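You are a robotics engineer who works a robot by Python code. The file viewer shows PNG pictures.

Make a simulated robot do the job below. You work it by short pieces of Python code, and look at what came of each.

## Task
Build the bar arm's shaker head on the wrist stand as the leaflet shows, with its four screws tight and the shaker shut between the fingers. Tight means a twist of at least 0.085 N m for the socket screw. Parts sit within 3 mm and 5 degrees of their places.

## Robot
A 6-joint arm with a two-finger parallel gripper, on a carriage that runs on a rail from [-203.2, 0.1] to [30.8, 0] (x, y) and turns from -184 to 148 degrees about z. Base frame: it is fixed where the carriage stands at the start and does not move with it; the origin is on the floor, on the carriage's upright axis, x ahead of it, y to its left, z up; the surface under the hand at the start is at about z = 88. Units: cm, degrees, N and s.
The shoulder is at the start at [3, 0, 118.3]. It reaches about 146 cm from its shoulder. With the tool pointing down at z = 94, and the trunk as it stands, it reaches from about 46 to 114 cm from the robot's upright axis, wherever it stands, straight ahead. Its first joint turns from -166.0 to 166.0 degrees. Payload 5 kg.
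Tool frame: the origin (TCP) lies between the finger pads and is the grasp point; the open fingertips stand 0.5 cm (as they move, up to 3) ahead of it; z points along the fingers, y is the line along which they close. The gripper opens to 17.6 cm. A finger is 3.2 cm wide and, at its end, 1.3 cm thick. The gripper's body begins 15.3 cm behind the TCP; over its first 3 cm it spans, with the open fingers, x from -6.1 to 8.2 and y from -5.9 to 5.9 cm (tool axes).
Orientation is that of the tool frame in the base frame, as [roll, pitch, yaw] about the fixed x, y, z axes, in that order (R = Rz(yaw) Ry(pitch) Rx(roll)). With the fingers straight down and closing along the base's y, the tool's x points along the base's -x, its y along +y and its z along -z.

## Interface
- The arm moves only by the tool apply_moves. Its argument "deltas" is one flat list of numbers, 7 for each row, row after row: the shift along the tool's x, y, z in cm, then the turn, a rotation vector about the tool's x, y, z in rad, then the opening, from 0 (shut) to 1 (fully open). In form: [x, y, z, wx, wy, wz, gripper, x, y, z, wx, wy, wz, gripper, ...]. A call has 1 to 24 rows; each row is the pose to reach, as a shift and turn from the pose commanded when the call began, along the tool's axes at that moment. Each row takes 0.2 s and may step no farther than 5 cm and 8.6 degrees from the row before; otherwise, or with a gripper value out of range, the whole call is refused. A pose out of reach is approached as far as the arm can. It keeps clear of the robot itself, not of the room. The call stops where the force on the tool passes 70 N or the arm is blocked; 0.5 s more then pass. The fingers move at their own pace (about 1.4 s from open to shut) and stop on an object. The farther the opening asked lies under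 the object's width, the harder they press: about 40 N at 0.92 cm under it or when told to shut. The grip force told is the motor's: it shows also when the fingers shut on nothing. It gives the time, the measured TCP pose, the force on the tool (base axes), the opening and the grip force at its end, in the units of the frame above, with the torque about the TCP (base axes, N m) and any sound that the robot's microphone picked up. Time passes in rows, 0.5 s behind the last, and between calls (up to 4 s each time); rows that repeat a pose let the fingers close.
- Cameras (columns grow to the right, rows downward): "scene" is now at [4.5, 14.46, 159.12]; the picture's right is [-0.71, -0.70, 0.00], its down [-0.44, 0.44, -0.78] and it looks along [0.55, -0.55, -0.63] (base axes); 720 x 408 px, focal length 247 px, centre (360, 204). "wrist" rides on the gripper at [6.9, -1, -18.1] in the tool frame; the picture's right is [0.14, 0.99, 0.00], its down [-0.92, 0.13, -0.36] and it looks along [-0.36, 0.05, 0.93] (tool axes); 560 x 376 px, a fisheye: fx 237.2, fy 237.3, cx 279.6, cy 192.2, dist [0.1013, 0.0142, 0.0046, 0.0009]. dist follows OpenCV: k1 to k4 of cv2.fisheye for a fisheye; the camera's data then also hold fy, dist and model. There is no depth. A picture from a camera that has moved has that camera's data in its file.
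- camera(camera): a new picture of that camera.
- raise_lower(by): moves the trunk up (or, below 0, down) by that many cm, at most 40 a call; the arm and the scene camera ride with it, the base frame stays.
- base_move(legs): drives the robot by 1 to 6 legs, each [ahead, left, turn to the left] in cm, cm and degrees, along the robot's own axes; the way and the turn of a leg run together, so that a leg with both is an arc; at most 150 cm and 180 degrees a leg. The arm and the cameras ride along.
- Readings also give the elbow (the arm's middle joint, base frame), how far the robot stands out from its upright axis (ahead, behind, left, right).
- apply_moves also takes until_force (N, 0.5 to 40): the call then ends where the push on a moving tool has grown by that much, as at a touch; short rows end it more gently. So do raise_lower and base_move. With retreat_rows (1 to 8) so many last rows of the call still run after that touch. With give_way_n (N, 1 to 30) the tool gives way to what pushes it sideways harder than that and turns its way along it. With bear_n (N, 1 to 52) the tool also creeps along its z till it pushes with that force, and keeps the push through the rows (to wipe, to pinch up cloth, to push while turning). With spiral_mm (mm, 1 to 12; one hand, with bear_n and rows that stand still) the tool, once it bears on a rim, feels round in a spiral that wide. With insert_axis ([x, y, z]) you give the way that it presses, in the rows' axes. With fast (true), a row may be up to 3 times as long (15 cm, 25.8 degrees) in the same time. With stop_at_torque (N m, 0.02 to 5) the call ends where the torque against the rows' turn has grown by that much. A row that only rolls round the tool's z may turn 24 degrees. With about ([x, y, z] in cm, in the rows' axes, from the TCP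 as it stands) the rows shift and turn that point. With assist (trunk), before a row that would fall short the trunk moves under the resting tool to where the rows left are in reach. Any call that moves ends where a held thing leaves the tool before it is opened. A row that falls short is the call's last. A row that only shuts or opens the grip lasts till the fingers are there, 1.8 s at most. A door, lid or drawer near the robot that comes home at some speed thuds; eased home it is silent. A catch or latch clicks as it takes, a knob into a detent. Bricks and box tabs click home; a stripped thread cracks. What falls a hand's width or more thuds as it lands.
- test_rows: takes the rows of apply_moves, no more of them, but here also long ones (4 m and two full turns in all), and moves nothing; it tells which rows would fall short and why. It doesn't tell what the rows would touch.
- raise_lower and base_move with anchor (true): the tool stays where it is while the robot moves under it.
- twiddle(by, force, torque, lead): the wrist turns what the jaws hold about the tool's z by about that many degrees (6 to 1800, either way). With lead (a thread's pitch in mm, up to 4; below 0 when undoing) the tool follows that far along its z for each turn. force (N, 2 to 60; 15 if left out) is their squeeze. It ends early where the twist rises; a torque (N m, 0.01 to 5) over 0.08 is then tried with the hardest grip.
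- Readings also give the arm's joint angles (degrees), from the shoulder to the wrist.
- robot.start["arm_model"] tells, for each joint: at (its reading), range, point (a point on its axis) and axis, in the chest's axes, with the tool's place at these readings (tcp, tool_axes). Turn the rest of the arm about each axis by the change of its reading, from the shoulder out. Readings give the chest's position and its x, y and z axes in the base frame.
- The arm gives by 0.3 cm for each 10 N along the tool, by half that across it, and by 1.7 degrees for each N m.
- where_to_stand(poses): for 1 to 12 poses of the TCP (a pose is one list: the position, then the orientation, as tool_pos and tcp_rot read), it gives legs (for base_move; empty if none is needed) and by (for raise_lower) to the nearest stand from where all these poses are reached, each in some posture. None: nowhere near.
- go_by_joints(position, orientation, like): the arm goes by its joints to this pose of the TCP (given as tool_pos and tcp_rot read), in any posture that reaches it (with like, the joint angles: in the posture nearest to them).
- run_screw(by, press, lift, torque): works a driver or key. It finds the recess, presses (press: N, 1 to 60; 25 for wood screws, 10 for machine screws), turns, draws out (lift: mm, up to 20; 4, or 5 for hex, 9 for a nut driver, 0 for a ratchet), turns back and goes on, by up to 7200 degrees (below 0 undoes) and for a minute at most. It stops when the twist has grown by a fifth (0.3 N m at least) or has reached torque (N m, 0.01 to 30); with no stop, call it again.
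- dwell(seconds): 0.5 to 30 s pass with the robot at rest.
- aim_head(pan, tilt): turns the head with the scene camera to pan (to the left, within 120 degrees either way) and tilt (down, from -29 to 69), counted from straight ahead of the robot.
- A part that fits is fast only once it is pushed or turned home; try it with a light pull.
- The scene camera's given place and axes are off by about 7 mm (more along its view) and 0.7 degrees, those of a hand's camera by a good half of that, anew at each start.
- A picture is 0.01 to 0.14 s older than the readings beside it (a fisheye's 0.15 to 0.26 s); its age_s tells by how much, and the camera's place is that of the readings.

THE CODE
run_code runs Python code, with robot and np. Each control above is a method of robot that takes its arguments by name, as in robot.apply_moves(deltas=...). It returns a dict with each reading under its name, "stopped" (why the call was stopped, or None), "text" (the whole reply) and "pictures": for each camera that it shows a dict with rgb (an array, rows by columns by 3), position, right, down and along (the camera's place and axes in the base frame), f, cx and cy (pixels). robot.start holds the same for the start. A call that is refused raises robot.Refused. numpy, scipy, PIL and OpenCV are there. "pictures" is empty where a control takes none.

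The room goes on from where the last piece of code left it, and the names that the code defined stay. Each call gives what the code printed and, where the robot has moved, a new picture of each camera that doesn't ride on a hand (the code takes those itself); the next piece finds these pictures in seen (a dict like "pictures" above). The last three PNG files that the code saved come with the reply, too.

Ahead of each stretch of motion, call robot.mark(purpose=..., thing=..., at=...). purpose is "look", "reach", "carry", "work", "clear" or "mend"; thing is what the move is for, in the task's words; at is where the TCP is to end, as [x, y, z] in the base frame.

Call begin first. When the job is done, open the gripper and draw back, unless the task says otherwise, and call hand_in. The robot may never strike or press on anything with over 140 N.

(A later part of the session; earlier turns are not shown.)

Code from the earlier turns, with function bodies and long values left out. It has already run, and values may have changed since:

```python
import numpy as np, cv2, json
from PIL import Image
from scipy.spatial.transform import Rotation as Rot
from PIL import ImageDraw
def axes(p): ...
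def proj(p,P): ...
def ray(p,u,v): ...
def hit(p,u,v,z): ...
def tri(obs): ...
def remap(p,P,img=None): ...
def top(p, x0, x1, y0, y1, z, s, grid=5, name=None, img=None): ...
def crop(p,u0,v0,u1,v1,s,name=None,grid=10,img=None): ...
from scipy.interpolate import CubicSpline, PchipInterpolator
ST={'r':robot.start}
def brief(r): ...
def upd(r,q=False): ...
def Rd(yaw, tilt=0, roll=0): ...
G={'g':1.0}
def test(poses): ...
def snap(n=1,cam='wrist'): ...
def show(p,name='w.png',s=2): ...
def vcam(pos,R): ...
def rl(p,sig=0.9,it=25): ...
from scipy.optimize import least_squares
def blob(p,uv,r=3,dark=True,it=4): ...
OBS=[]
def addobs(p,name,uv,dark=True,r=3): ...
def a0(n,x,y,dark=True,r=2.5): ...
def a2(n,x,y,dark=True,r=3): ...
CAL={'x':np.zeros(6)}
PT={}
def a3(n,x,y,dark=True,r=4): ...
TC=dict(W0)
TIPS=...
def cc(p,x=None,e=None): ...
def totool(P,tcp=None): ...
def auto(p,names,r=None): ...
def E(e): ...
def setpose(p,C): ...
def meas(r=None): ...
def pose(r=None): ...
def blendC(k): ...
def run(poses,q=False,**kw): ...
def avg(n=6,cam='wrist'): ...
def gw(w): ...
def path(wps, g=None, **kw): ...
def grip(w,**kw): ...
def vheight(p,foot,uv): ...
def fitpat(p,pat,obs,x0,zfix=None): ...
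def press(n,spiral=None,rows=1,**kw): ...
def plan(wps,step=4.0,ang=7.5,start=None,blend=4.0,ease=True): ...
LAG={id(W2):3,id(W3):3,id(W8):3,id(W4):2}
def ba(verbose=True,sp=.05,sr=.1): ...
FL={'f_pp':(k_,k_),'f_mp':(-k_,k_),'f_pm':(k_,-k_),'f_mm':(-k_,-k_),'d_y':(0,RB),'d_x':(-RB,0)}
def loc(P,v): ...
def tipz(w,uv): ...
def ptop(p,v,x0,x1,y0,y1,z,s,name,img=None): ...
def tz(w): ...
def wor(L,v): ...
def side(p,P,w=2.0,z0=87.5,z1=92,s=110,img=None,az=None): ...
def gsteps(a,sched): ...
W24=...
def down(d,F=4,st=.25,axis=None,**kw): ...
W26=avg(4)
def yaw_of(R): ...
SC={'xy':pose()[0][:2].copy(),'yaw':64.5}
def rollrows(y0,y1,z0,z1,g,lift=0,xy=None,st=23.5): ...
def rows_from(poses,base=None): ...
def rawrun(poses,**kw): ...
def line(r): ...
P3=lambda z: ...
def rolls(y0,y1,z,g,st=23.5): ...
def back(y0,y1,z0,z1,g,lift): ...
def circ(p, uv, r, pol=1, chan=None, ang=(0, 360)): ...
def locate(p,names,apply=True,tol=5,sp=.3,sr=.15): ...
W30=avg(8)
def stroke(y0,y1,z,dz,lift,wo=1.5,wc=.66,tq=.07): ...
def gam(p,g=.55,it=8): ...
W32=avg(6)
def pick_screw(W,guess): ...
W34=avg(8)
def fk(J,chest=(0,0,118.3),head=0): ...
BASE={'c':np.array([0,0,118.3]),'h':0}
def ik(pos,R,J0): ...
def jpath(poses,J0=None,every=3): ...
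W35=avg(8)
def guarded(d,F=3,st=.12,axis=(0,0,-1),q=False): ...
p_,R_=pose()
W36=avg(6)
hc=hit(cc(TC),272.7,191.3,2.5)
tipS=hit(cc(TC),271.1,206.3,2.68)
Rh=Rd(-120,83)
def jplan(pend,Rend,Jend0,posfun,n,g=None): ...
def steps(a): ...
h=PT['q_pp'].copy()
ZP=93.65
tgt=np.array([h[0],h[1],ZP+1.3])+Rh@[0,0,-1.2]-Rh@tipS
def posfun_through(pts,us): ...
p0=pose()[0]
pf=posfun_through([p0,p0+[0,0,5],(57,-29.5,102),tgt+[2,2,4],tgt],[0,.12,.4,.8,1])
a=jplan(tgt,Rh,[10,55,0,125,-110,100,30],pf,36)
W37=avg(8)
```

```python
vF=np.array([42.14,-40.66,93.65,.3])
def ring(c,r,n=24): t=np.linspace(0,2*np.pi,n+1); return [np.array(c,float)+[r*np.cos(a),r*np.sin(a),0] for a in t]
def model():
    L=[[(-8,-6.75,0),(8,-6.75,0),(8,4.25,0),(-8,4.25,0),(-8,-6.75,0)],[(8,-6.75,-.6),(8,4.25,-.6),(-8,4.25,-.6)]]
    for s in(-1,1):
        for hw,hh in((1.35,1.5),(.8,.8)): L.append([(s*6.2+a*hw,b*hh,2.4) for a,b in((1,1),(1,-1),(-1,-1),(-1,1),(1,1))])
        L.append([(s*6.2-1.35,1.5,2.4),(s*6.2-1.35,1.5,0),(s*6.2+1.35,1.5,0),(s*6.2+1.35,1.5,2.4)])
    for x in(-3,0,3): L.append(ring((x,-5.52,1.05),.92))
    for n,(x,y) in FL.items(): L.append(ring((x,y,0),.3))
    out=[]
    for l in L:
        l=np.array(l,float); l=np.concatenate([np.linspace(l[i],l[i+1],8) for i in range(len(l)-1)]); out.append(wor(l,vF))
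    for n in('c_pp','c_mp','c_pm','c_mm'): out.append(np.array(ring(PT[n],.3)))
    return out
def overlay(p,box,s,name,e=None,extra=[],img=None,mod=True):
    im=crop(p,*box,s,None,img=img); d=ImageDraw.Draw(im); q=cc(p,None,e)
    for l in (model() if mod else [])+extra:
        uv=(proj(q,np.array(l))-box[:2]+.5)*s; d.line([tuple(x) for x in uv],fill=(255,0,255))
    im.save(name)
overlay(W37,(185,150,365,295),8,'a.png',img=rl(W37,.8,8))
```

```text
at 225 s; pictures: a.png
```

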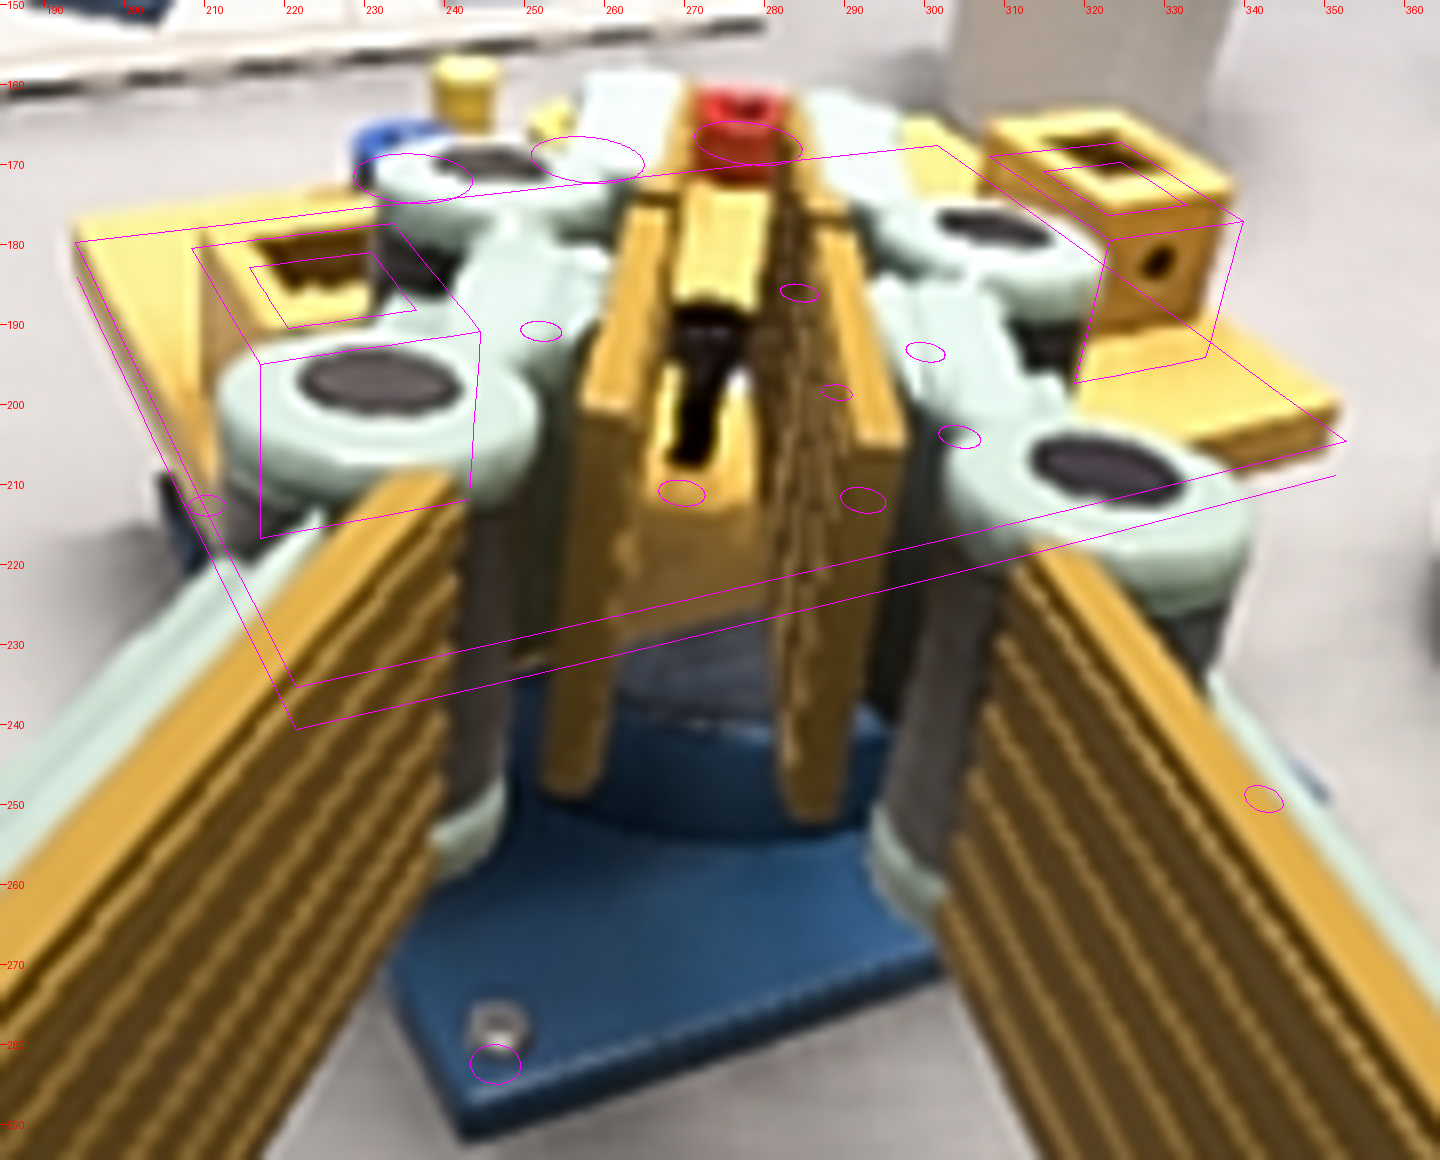

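```python
def fite(p,X,uv,sp=.4,sr=.4,su=.4):
    s=least_squares(lambda e:np.r_[((proj(cc(p,None,e),X)-uv)/su).ravel(),e[:3]/sp,e[3:]/sr],np.zeros(6),loss='soft_l1')
    C=np.linalg.inv(s.jac.T@s.jac); print('e',np.round(s.x,2),'sd',np.round(np.sqrt(np.diag(C)),2),'res',np.round(s.fun[:2*len(X)]*su,1)); return s.x
def applye(p,e):
    cp,cR=ST['C']; ST['C']=(cp+e[:3],Rot.from_rotvec(np.radians(e[3:])).as_matrix()@cR); setpose(p,pose())
X=np.array([wor(l,vF) for l in[(8,-6.75,0),(-8,4.25,0),(-8,-6.75,0),(-4.85,-1.5,2.4),(-7.55,-1.5,2.4),(-7.55,1.5,2.4),(-4.85,1.5,2.4)]]+[PT['c_pp']+[0,0,.08]])
uv=np.array([(193.6,177.0),(351.8,199.9),(301.2,164.1),(307.5,165),(324.3,163.2),(338.8,172.6),(322.6,175),(246.6,277.7)])
e=fite(W37,X,uv)
hb=blob(W37,(329.3,182.2),4); q=cc(W37,None,e); d=ray(q,*hb); y=wor((-6.2,1.5,0),vF)[1]; print('cross hole',loc(q['position']+d*(y-q['position'][1])/d[1],vF))
overlay(W37,(185,150,365,295),8,'a.png',e,img=rl(W37,.8,8))
```

```text
e [ 0.01  0.28 -0.32 -0.03 -0.66 -0.17] sd [0.05 0.06 0.07 0.28 0.27 0.2 ] res [ 0.  -0.1  0.5  0.2 -0.1  0.  -0.1 -0.1 -0.5 -0.   0.4  0.1 -0.2  0.1  0.  -0.1]
cross hole [-6.25241839  1.50027446  1.25410949]
at 225 s; pictures: a.png
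```

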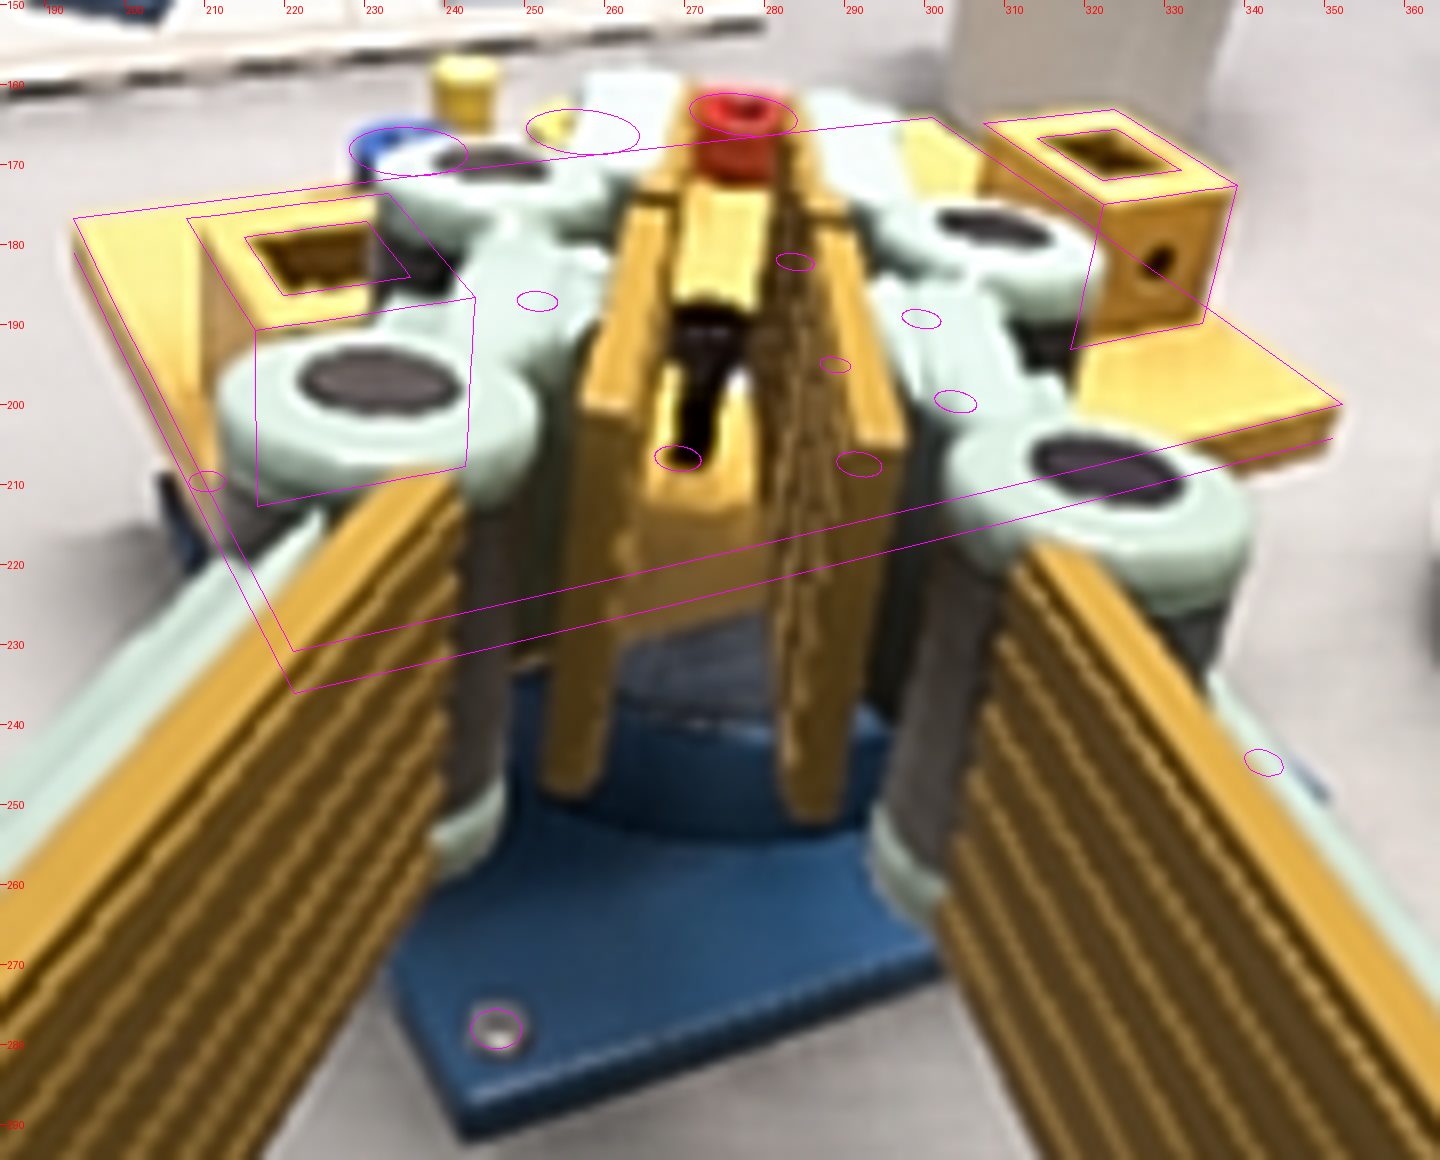

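```python
def usemeas(p):
    q=dict(p); q.update(p['meas']); return q
def addauto(p,names,e=None):
    m=usemeas(p); q=cc(p,None,e)
    for n in names:
        uv=proj(q,PT[n]); d=np.linalg.norm(PT[n]-q['position'])
        if n[0]=='q': b=circ(p,uv,.3*237/d,1,0)[0]
        else: b=blob(p,uv,(0.42 if n not in('h3','h4','h5') else .5)*237/d+.6,not n.startswith('c_'),10)
        if b is not None and np.linalg.norm(b-uv)<2.5: OBS.append((m,n,b))
    LAG[id(m)]=1.6; return m
KEEP=[addauto(W32,['h1','h2','h3','h4','h5','q_pp','q_mp','q_mm']),addauto(W34,['h1','h2','h3','h4','h5','q_pp','q_mp','q_mm']),addauto(W35,['h3','h4','h5']),
      addauto(W24,['h1','h2','h3','h4','h5','q_pp','q_mp','q_mm','q_pm','c_pp','c_mp']),addauto(W30,['q_mm','q_mp']),addauto(W26,['q_mm','q_pp','q_mp'])]
def ba(verbose=True,sp=.05,sr=.1):
    names=sorted({n for _,n,_ in OBS if sum(m==n for _,m,_ in OBS)>=2})
    ob=[o for o in OBS if o[1] in names]; pics=list({id(o[0]):o[0] for o in ob}.values())
    X0=[tri([(cc(p),*uv) for p,m,uv in ob if m==n])[0] for n in names]
    grp=[([names.index(m) for q,m,uv in ob if q is p],np.array([uv for q,m,uv in ob if q is p])) for p in pics]
    K=14; K2=K+6*len(pics); lg=np.array([LAG.get(id(p),1) for p in pics])[:,None]
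    hi=[i for i,n in enumerate(names) if n[0]=='h']
    def res(v):
        X=v[K2:].reshape(-1,3); E_=v[K:K2].reshape(-1,6); o=[v[:3]/.4,v[3:6]/.5,[v[6]/.5,v[7]/.01,v[8]/.01,(v[10]-.5)/.05,v[12]/.05,(v[11]-2.97)/.04,v[13]/.2,(X[hi,2].mean()-88.9)/.05],(E_[:,:3]/sp/lg).ravel(),(E_[:,3:]/sr/lg).ravel()]
        for (w,uv),z,dw in zip(TIPS,v[10:12],(v[13],v[12])):
            Q=np.array([[sx*v[9],sy*(w/2+dw),z] for sy in(-1,1) for sx in(1,-1)])
            o.append(((proj(cc(TC,v[:9]),Q)-np.array(uv))/.3).ravel())
        for p,(ix,uv),e in zip(pics,grp,E_): o.append(((proj(cc(p,v[:9],e),X[ix])-uv)/.15).ravel())
        for pre in (('f_','d_'),('c_',),('h',),('p',),('q',)):
            ix=[i for i,n in enumerate(names) if n.startswith(pre)]
            if ix: o.append((X[ix,2]-X[ix,2].mean())/.02)
        return np.concatenate(o)
    s=least_squares(res,np.concatenate([CAL['x'],[1.58,.5,3,0,0],np.zeros(K2-K),np.ravel(X0)]),loss='soft_l1',max_nfev=30)
    CAL['x']=s.x[:9]; X=s.x[K2:].reshape(-1,3); PT.update(dict(zip(names,X))); E_=s.x[K:K2].reshape(-1,6)
    print('cost',round(s.cost,1),'cal',np.round(s.x[:K],3))
    for p,(ix,uv),e in zip(pics,grp,E_):
        d=proj(cc(p,None,e),X[ix])-uv; print(len(ix),'e',np.round(e,2),'rms',np.round(np.sqrt((d**2).mean()),2))
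    if verbose:
        for n in names: print(n,np.round(PT[n],2))
ba()
```

```text
cost 88.1 cal [-0.207  0.31   0.147 -0.582 -0.264  0.126 -0.131  0.    -0.     1.601  0.474  2.966  0.038  0.116]
20 e [-0.    0.01 -0.01  0.01 -0.01 -0.01] rms 0.11
18 e [ 0.09 -0.03  0.14 -1.14  0.26 -0.04] rms 0.14
10 e [-0.13 -0.08 -0.06 -0.13  0.1   0.52] rms 0.06
10 e [ 0.07  0.11 -0.03 -0.06  0.03  0.22] rms 0.08
7 e [-0.01  0.15 -0.13  0.38 -0.06 -0.15] rms 0.07
18 e [ 0.02  0.05  0.01  0.04 -0.02  0.01] rms 0.09
10 e [-0.02 -0.07 -0.03 -0.05  0.11  0.01] rms 0.15
5 e [-0.02  0.03  0.13  0.2   0.13 -0.16] rms 0.08
3 e [ 0.02 -0.13 -0.01 -0.02 -0.03  0.04] rms 0.07
8 e [ 0.07 -0.01 -0.03 -0.01  0.06  0.01] rms 0.22
8 e [ 0.14  0.03  0.   -0.05  0.01 -0.01] rms 0.19
3 e [-0.11 -0.02  0.05 -0.04  0.02 -0.01] rms 0.05
10 e [ 0.03  0.    0.17  0.06 -0.08 -0.04] rms 0.14
2 e [-0.07  0.    0.04  0.02  0.02  0.13] rms 0.13
3 e [-0.12 -0.02 -0.07 -0.02  0.02  0.18] rms 0.13
c_mm [ 35.94 -46.83  89.05]
c_mp [ 35.92 -34.39  89.05]
c_pm [ 48.32 -46.75  89.04]
c_pp [ 48.36 -34.39  89.07]
d_x [ 39.03 -40.62  93.  ]
d_y [ 42.12 -37.52  93.  ]
f_mm [ 39.96 -42.82  93.  ]
f_mp [ 39.89 -38.44  93.  ]
f_pm [ 44.34 -42.82  93.01]
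f_pp [ 44.33 -38.44  93.01]
h1 [ 61.66 -33.59  88.86]
h2 [ 66.66 -33.59  88.86]
h3 [ 64.15 -38.1   88.87]
h4 [ 69.16 -38.1   88.87]
h5 [ 74.16 -38.09  88.88]
p1 [ 68.72 -55.44  88.93]
p2 [ 72.68 -53.53  88.94]
p3 [ 74.46 -55.12  88.95]
p4 [ 74.6  -57.51  88.94]
p5 [ 73.01 -59.27  88.95]
p6 [ 70.63 -59.4   88.94]
q_mm [ 40.01 -42.85  93.87]
q_mp [ 39.97 -38.46  93.92]
q_pp [ 44.39 -38.39  93.91]
at 225 s; pictures: none, as the robot has not moved
```

```python
vF=np.array([42.17,-40.63,93.9,.3])
for n in FL:
    if n[0]=='f': PT['q'+n[1:]]=wor(list(FL[n])+[0],vF)
X=np.array([wor(l,vF) for l in[(8,-6.75,0),(-8,4.25,0),(-8,-6.75,0),(-4.85,-1.5,2.4),(-7.55,-1.5,2.4),(-7.55,1.5,2.4),(-4.85,1.5,2.4)]]+[PT['c_pp']+[0,0,.08]])
e=fite(W37,X,uv); applye(W37,e)
tipS=hit(cc(TC),270.7,206.2,2.66); print(tipS,proj(cc(W37),PT['q_pp']))
p_,R_=pose(); print('tip now',p_+R_@tipS)
tp=PT['q_pp']+[0,0,.25]-Rh@tipS
run(path([(tp+[0,0,.25],Rh),(tp,Rh)],step=1,blend=.2),q=True)
W38=avg(8); overlay(W38,(185,150,365,295),8,'a.png',img=rl(W38,.8,8)); crop(W38,250,180,295,225,20,'b.png',img=gam(W38,.8,12))
```

```text
e [-0.08  0.16 -0.16 -0.08 -0.63 -0.06] sd [0.05 0.06 0.07 0.28 0.28 0.2 ] res [ 0.1 -0.2  0.5  0.2 -0.1  0.1 -0.1 -0.1 -0.5 -0.   0.3  0.1 -0.2  0.1  0.1 -0.1]
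[-2.92253459 -0.04055291  2.66      ] [269.17090177 206.72392354]
tip now [ 44.93936492 -37.20315242  94.83003975]
at 226 s; pictures: scene, a.png, b.png
```

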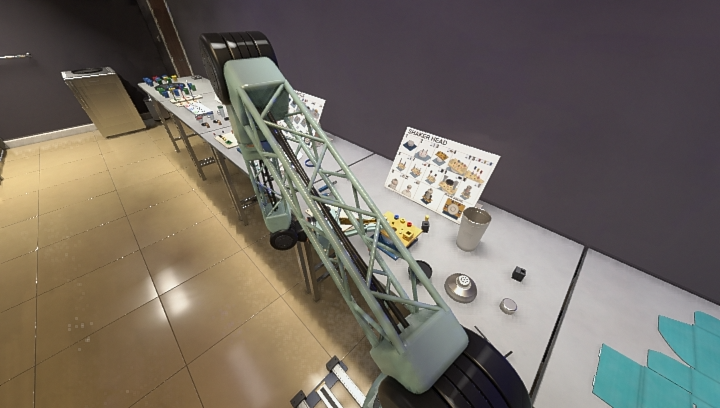

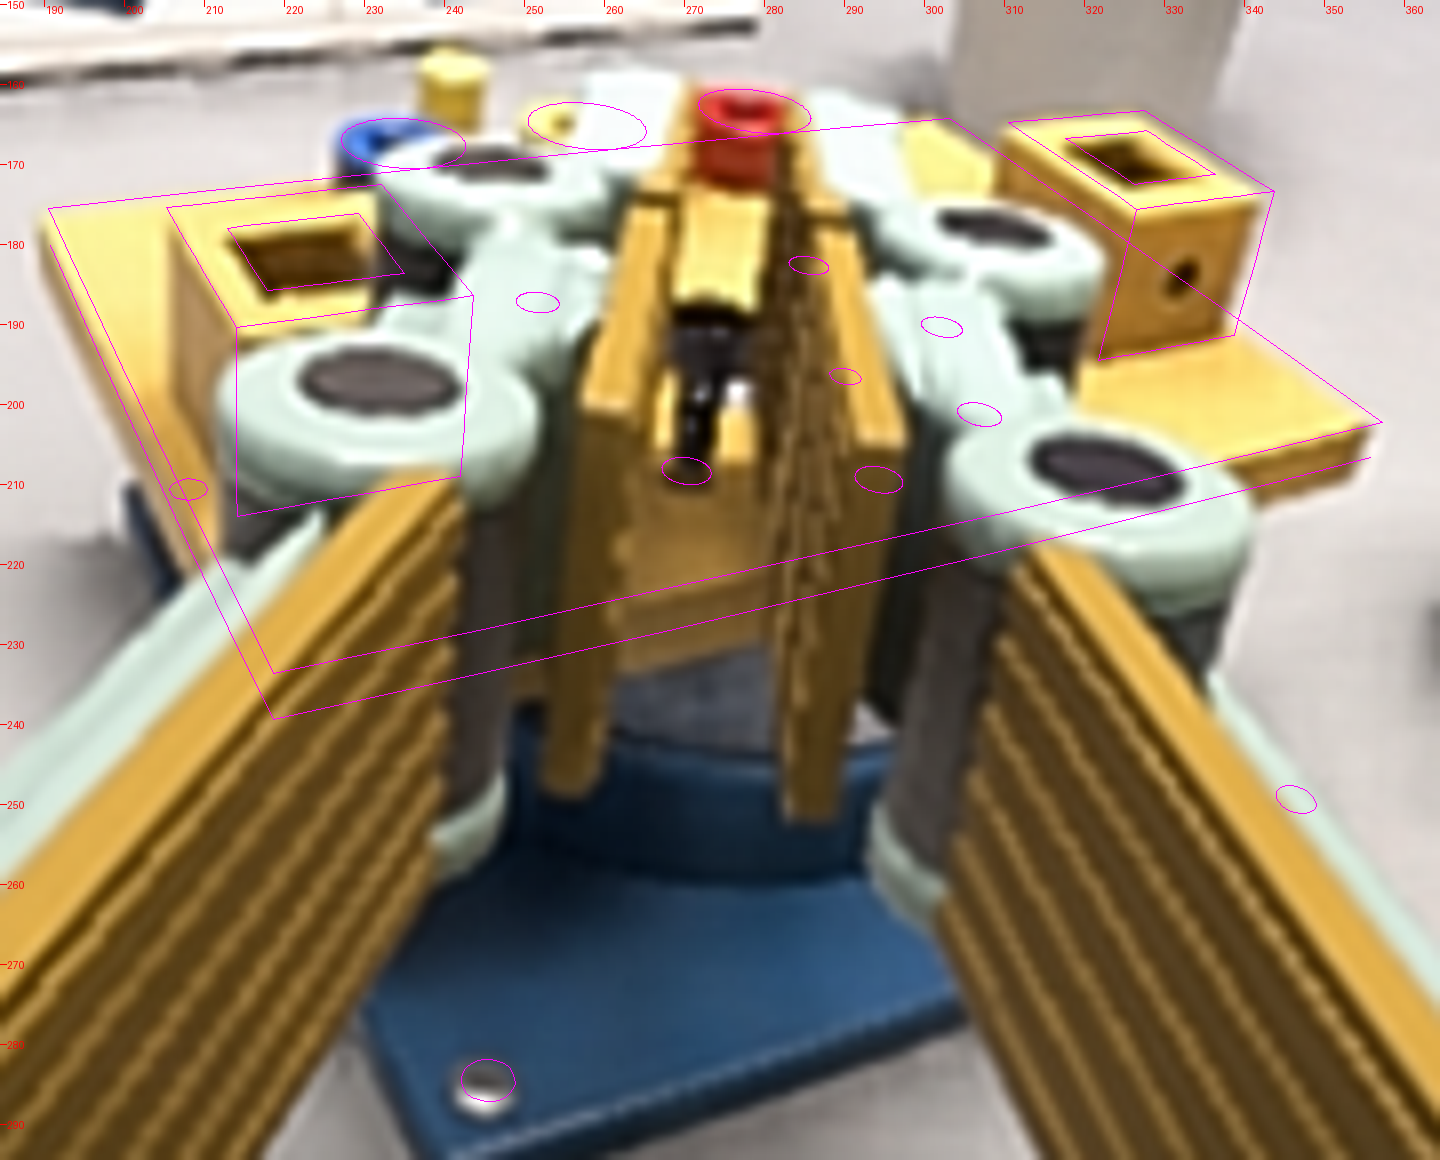

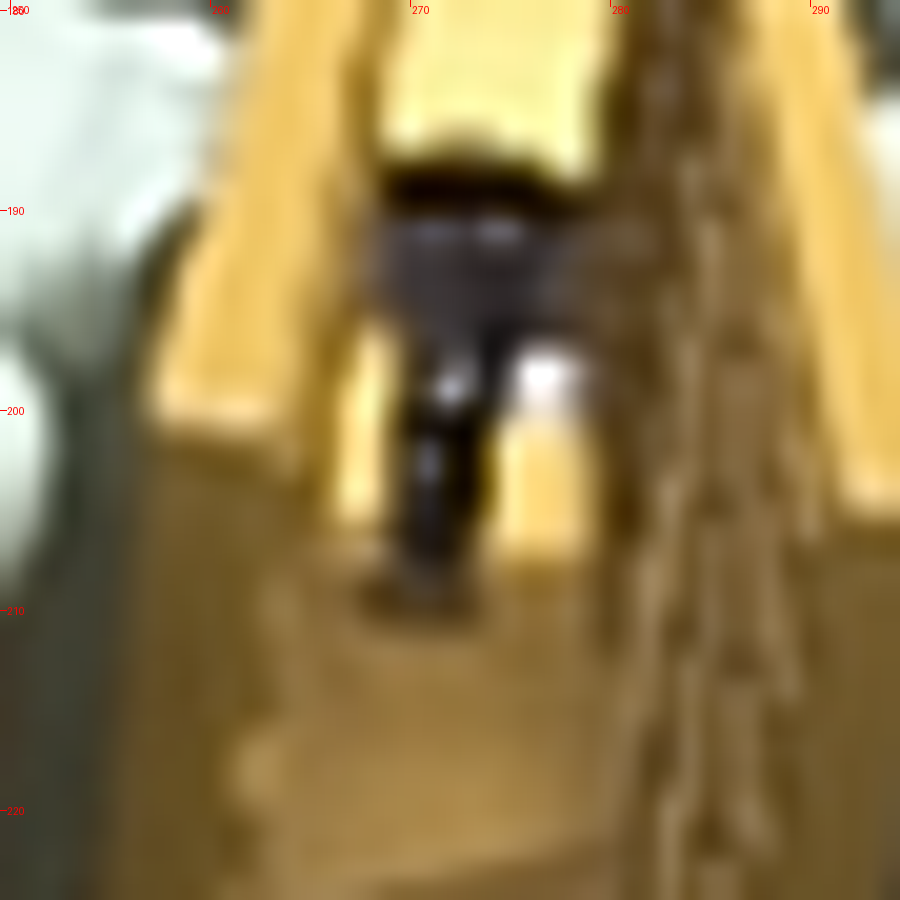

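```python
p_,R_=pose()
ST['C']=(p_,R_); run([(p_+R_@[0,-.03,-.04],R_,G['g'])],q=True)
r=guarded(1.05,2.2,.08)
W39=avg(6); crop(W39,250,180,295,225,20,'b.png',img=gam(W39,.8,12)); print('tip',pose()[0]+pose()[1]@tipS)
```

```text
t 229.5 pos [45.66, -36.53, 96.48] yaw -116.1 F [0.5, -0.6, 0.2] M [-0.04, 0.0, -0.04] w 0.95 gf 13.2  []
   C [ 45.52 -36.39  96.33]
tip [ 44.41042316 -38.39292283  93.10487477]
at 230 s; pictures: scene, b.png
```

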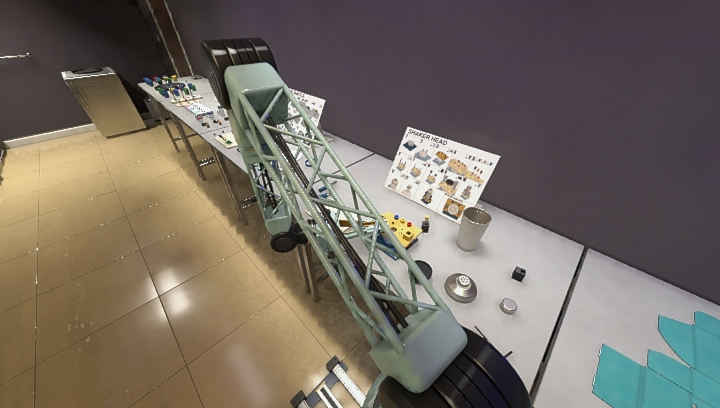

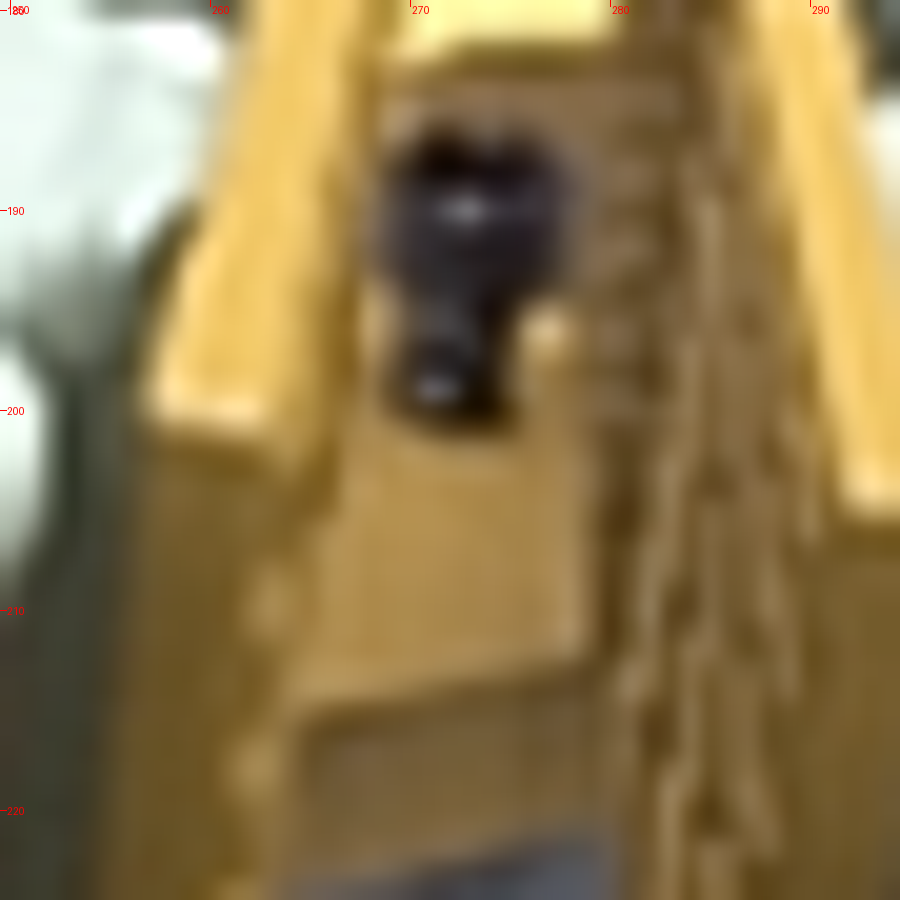

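```python
p_,R_=pose(); rawrun([(p_,R_,gw(1.4))]); G['g']=gw(1.7)
h=PT['q_pp']; R2=Rd(295); tgt=np.array([h[0],h[1],99.3])
pf=posfun_through([p_,p_+[.3,.5,3.2],tgt+[.8,.8,3],tgt],[0,.15,.7,1])
a=jplan(tgt,R2,[43,28,0,128,0,24,-158],pf,25); a=[(x,R,gw(1.4) if i<3 else gw(1.8)) for i,(x,R,g) in enumerate(a)]; steps(a); jpath(a)
robot.mark(purpose='reach',thing='second screw',at=[h[0],h[1],97.4])
run(a); blendC(.6)
W40=avg(6); locate(W40,['q_mm','q_mp','h1','h3','h4']); overlay(W40,(195,90,365,230),8,'a.png',img=gam(W40,.8))
```

```text
[  8.  59.   0. 124. -68.  82.   4.] [  43.   27.    0.  129.    0.   23. -158.]
max step 1.07 7.56
rows 25 min [   8.   27.    0.  111.  -66.   23. -158.] max [ 43.  58.   0. 129.   0.  81.  -1.] step [ 2.  2.  0.  3.  4.  6. 10.] end [  43.   27.    0.  129.    0.   23. -158.]
t 236.0 pos [44.44, -38.5, 99.28] rot [179.0, 0.3, -65.2] F [-0.1, 0.3, -1.0] M [-0.02, 0.01, -0.03] w 1.84 gf 0.0 J [42.6, 27.5, 0.0, 128.9, -1.6, 24.4, -155.9] stop: None
  > joints allow a turn about the tool's z of: [330.0, -10.0]
   M-C [ 0.08 -0.09 -0.02] [-0.15  1.03 -0.2 ]
locate ['q_mm', 'q_mp', 'h1', 'h3', 'h4'] [-0.14 -0.01  0.05 -0.   -0.04 -0.1 ] res [ 0.1  0.1 -0.1 -0.1 -0.1  0.   0.   0.  -0.  -0. ]
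at 236 s; pictures: scene, a.png
```

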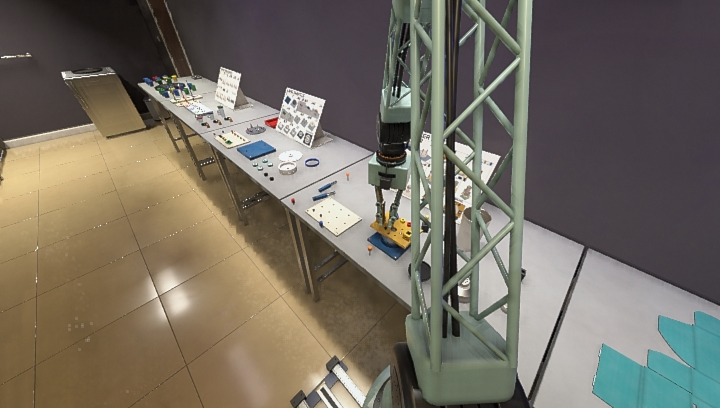

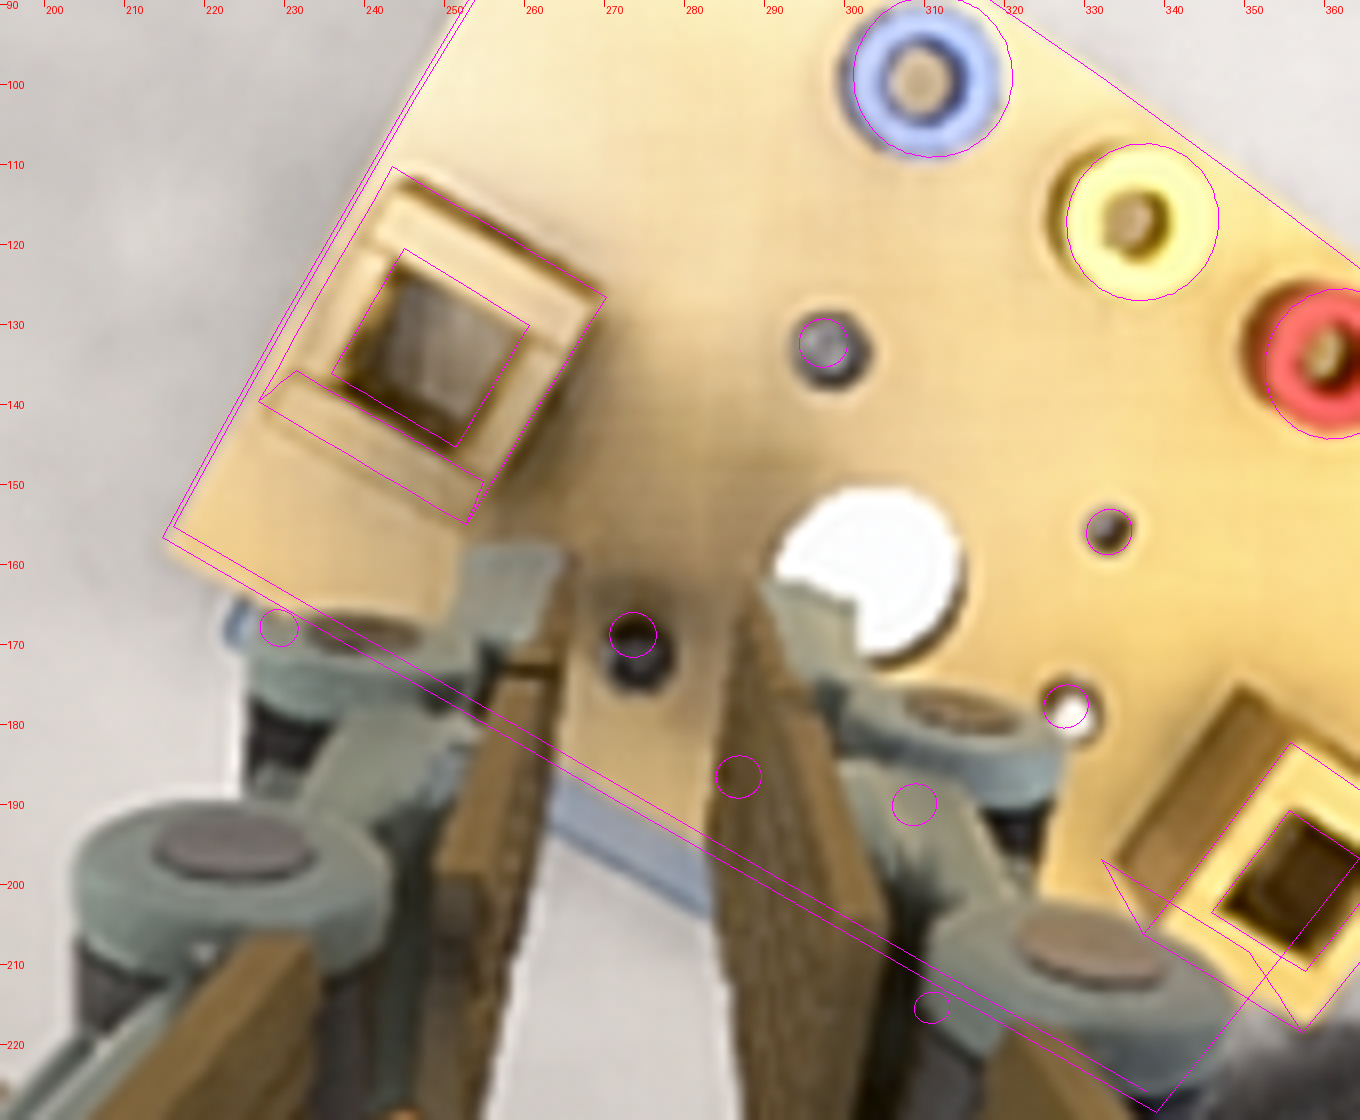

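```python
def blendR(k):
    (cp,cR),(mp,mR)=ST['C'],meas(); ST['C']=(cp,Rot.from_rotvec(k*Rot.from_matrix(mR@cR.T).as_rotvec()).as_matrix()@cR)
blendR(.6)
SC['xy']=PT['q_pp'][:2]+[-.02,0]; 
run(path([(P3(97.45),Rd(295))],g=gw(1.5),step=1.5),q=True)
robot.mark(purpose='work',thing='second screw',at=list(P3(96.9)))
line(rawrun([(P3(97.45),Rd(295),gw(.6))]))
r=rawrun([(P3(97.33),Rd(290),gw(.6))]+rolls(290,-28,97.33,gw(.6)),stop_at_torque=.09); line(r)
```

```text
t 237.7 pos [44.24, -38.49, 97.42] yaw -64.7 F [-4.6, 0.0, -0.3] M [-0.06, 0.11, 0.01] w 0.89 gf 8.7  ['mean force: [-2.02, -0.51, -0.17]']
t 242.0 pos [44.38, -38.39, 97.23] yaw -28.2 F [-3.0, -3.1, 0.1] M [-0.12, 0.14, 0.01] w 0.89 gf 8.1  []
at 242 s; pictures: scene
```

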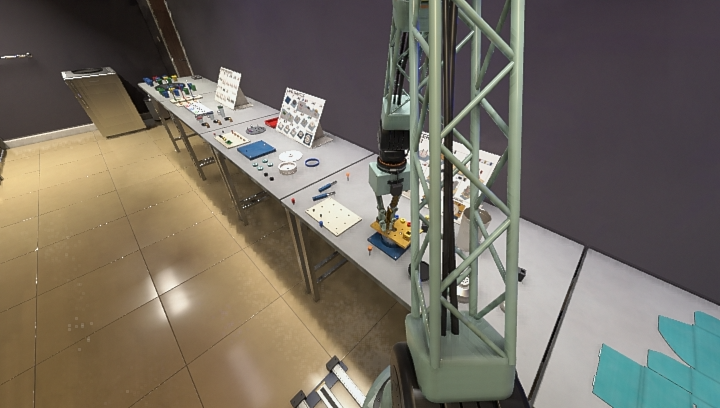

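```python
SC['xy']=SC['xy']+[-.05,-.04]
r=rawrun([(P3(97.5),Rd(-28),gw(.6))]*3); line(r)
```

```text
t 243.3 pos [44.38, -38.58, 97.61] yaw -27.8 F [0.4, -0.3, 0.8] M [0.0, -0.02, -0.02] w 0.86 gf 8.8  ['mean force: [-0.18, -0.44, -0.06]']
at 243 s; pictures: scene
```

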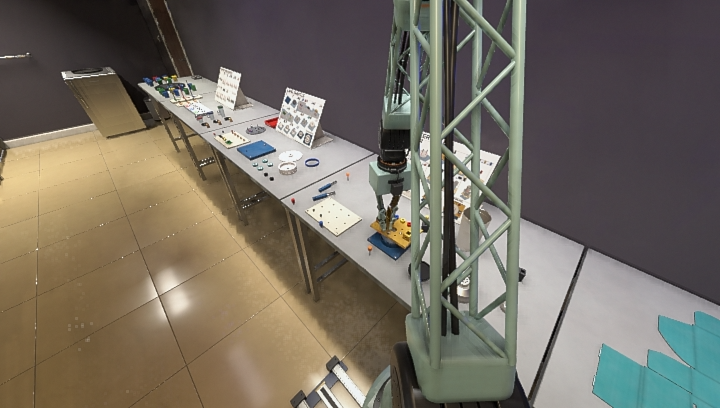

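```python
g=gw(1.5)
line(rawrun([(P3(97.36),Rd(-28),gw(.6)),(P3(97.36),Rd(-28),g)]+rolls(-28,155,97.36,g)+[(P3(97.36),Rd(155),gw(.42))]))
try:
    r=rawrun([(P3(97.36),Rd(155),gw(.42))]*2+rolls(155,-28,97.36,gw(.42),st=20),bear_n=4); line(r); print(r['text'].split('head pan')[1])
except robot.Refused as ex: print(ex)
```

```text
t 247.6 pos [44.43, -38.6, 97.58] yaw 155.2 F [-0.2, 1.2, 3.1] M [-0.03, 0.03, 0.0] w 0.86 gf 28.8  []
t 251.5 pos [44.26, -38.41, 97.36] yaw -28.1 F [-4.7, 5.3, 3.4] M [0.13, 0.08, 0.0] w 0.86 gf 29.3  []
, tilt: [-45.2, 38.7]
at 251 s; pictures: scene
```

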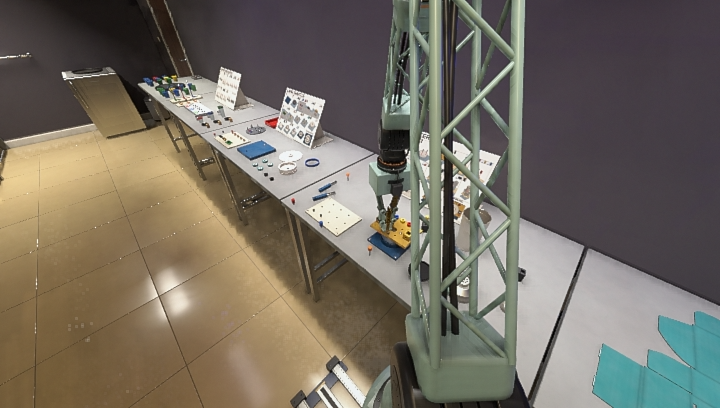

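```python
SC['xy']=SC['xy']+[-.05,.06]
r=rawrun([(P3(97.6),Rd(-28),gw(.42))]*3); line(r)
W41=avg(6); e=locate(W41,['q_mm','q_mp','h1','h3','h4','c_pp'],False); overlay(W41,(215,120,345,230),10,'a.png',e,img=gam(W41,.7))
```

```text
t 252.1 pos [44.26, -38.41, 97.36] yaw -28.0 F [-3.2, 3.7, -1.0] M [0.04, 0.04, 0.01] w 0.86 gf 28.9  ['mean force: [-3.75, 3.66, 0.24]']
locate ['q_mm', 'q_mp', 'h1', 'c_pp'] [-0.04  0.07 -0.14 -0.05  0.01  0.02] res [-0.3 -0.1  0.1  0.5 -0.   0.1  0.3 -0.5]
at 252 s; pictures: scene, a.png
```

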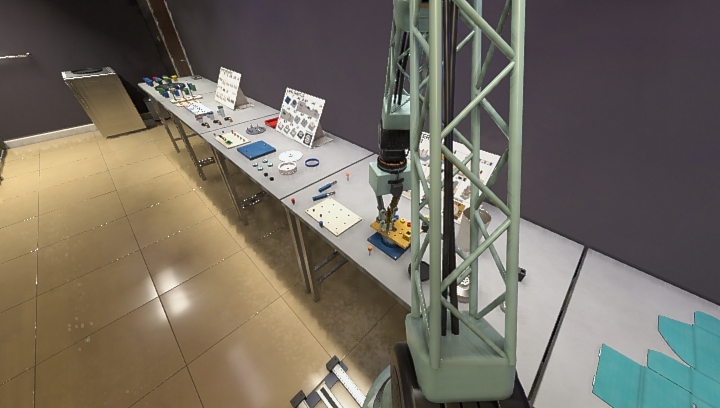

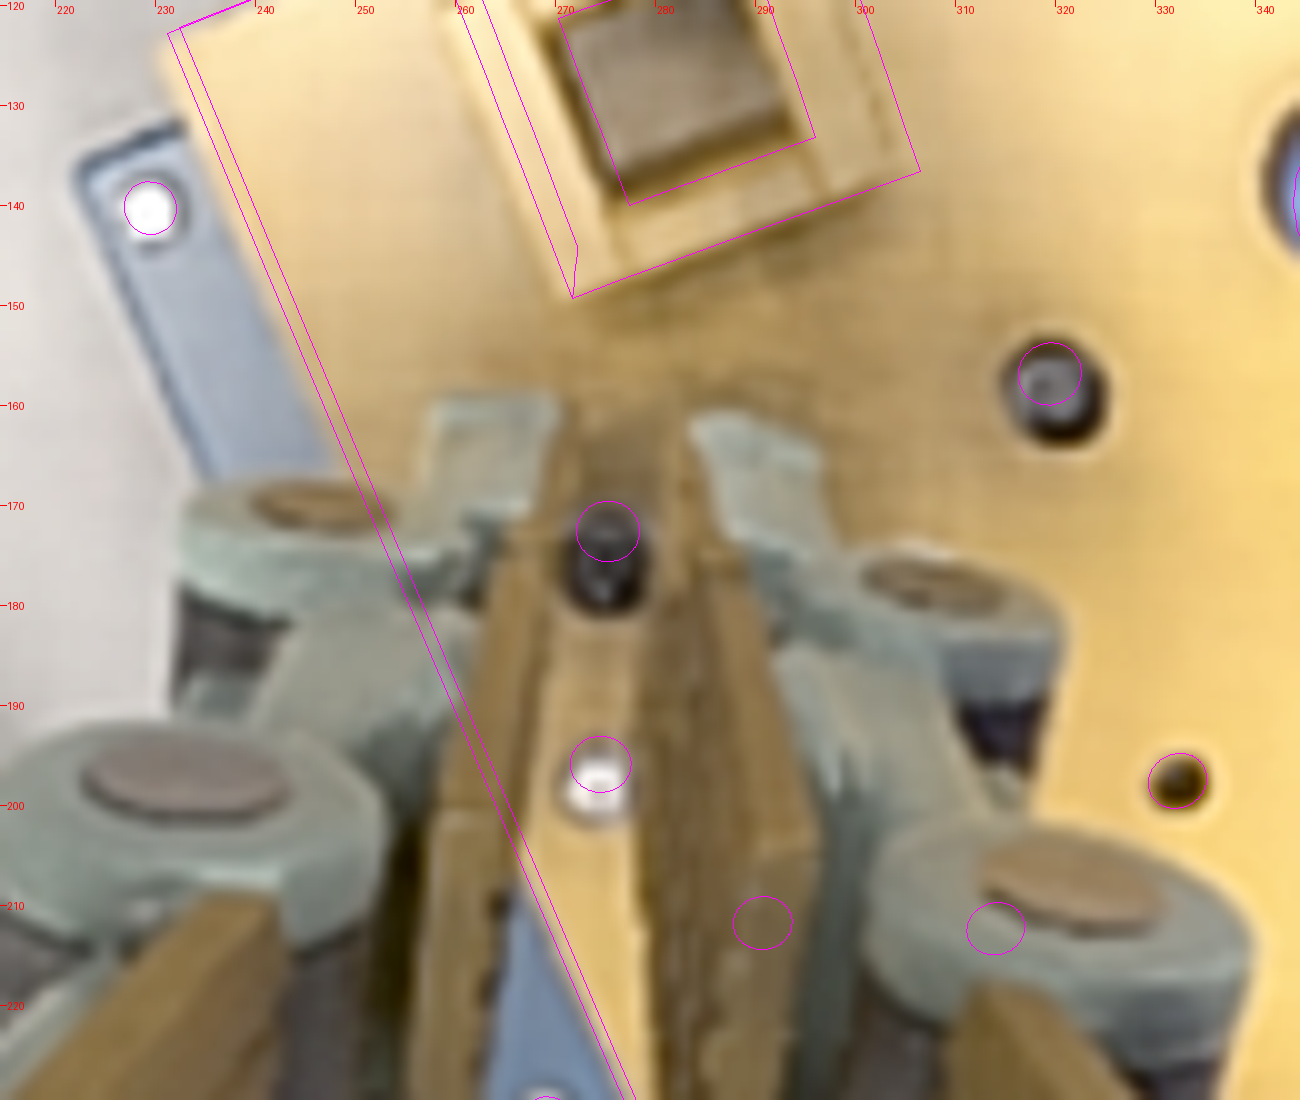

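```python
SC['xy']=SC['xy']+[-.05,.05]
r=rawrun([(P3(97.75),Rd(-28),gw(.42))]*3); line(r)
```

```text
t 252.8 pos [44.26, -38.41, 97.37] yaw -28.0 F [-1.2, 2.1, -6.7] M [0.06, 0.07, 0.04] w 0.86 gf 28.8  ['mean force: [-1.8, 1.78, -6.17]']
at 253 s; pictures: scene
```

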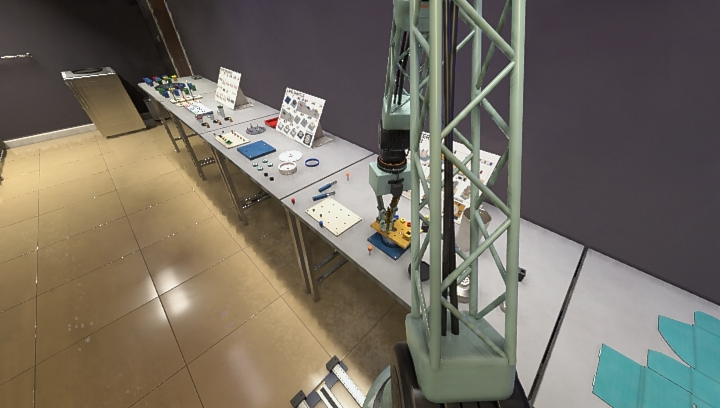

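```python
Rr=Rd(-28); ST['C']=(P3(97.55),Rr)
S=np.r_[SC['xy']+[-.03,.03],0]+Rr@[.19,0,0]; print(S,PT['q_pp'])
def TP(x,y,z): return np.r_[(S+Rr@[x,y,0])[:2],z]
g=gw(1.8); ZW=96.97
a=[(P3(97.4),Rr,gw(.42)),(P3(97.4),Rr,g),(TP(-1.0,.15,97.1),Rr,g),(TP(-1.25,.2,ZW),Rr,g),(TP(-1.25,.55,ZW),Rr,g),(TP(-1.25,.55,ZW),Rr,g)]
r=rawrun(a); line(r); print('tool F',np.round(Rr.T@r['ft_force'],1))
W42=avg(4)
a=[(TP(x,.55,ZW),Rr,g) for x in np.linspace(-1.25,.8,6)[1:]]
r=rawrun(a); line(r); print('tool F',np.round(Rr.T@r['ft_force'],1))
W43=avg(4)
Image.fromarray(np.hstack([np.array(crop(W,240,140,320,215,9,img=gam(W,.6))) for W in(W42,W43)])).save('a.png')
```

```text
[ 44.33235152 -38.40150524   0.        ] [ 44.36459147 -38.41230564  93.9       ]
t 254.3 pos [42.96, -38.2, 97.01] yaw -27.8 F [-0.5, 0.4, 0.0] M [0.04, -0.03, 0.01] w 1.79 gf 0.7  []
tool F [-0.6 -0.1  0. ]
t 255.7 pos [44.96, -39.29, 97.14] yaw -27.8 F [1.3, 6.3, 0.6] M [0.17, -0.06, -0.04] w 1.85 gf 2.3  []
tool F [-1.8 -6.2 -0.6]
at 256 s; pictures: scene, a.png
```

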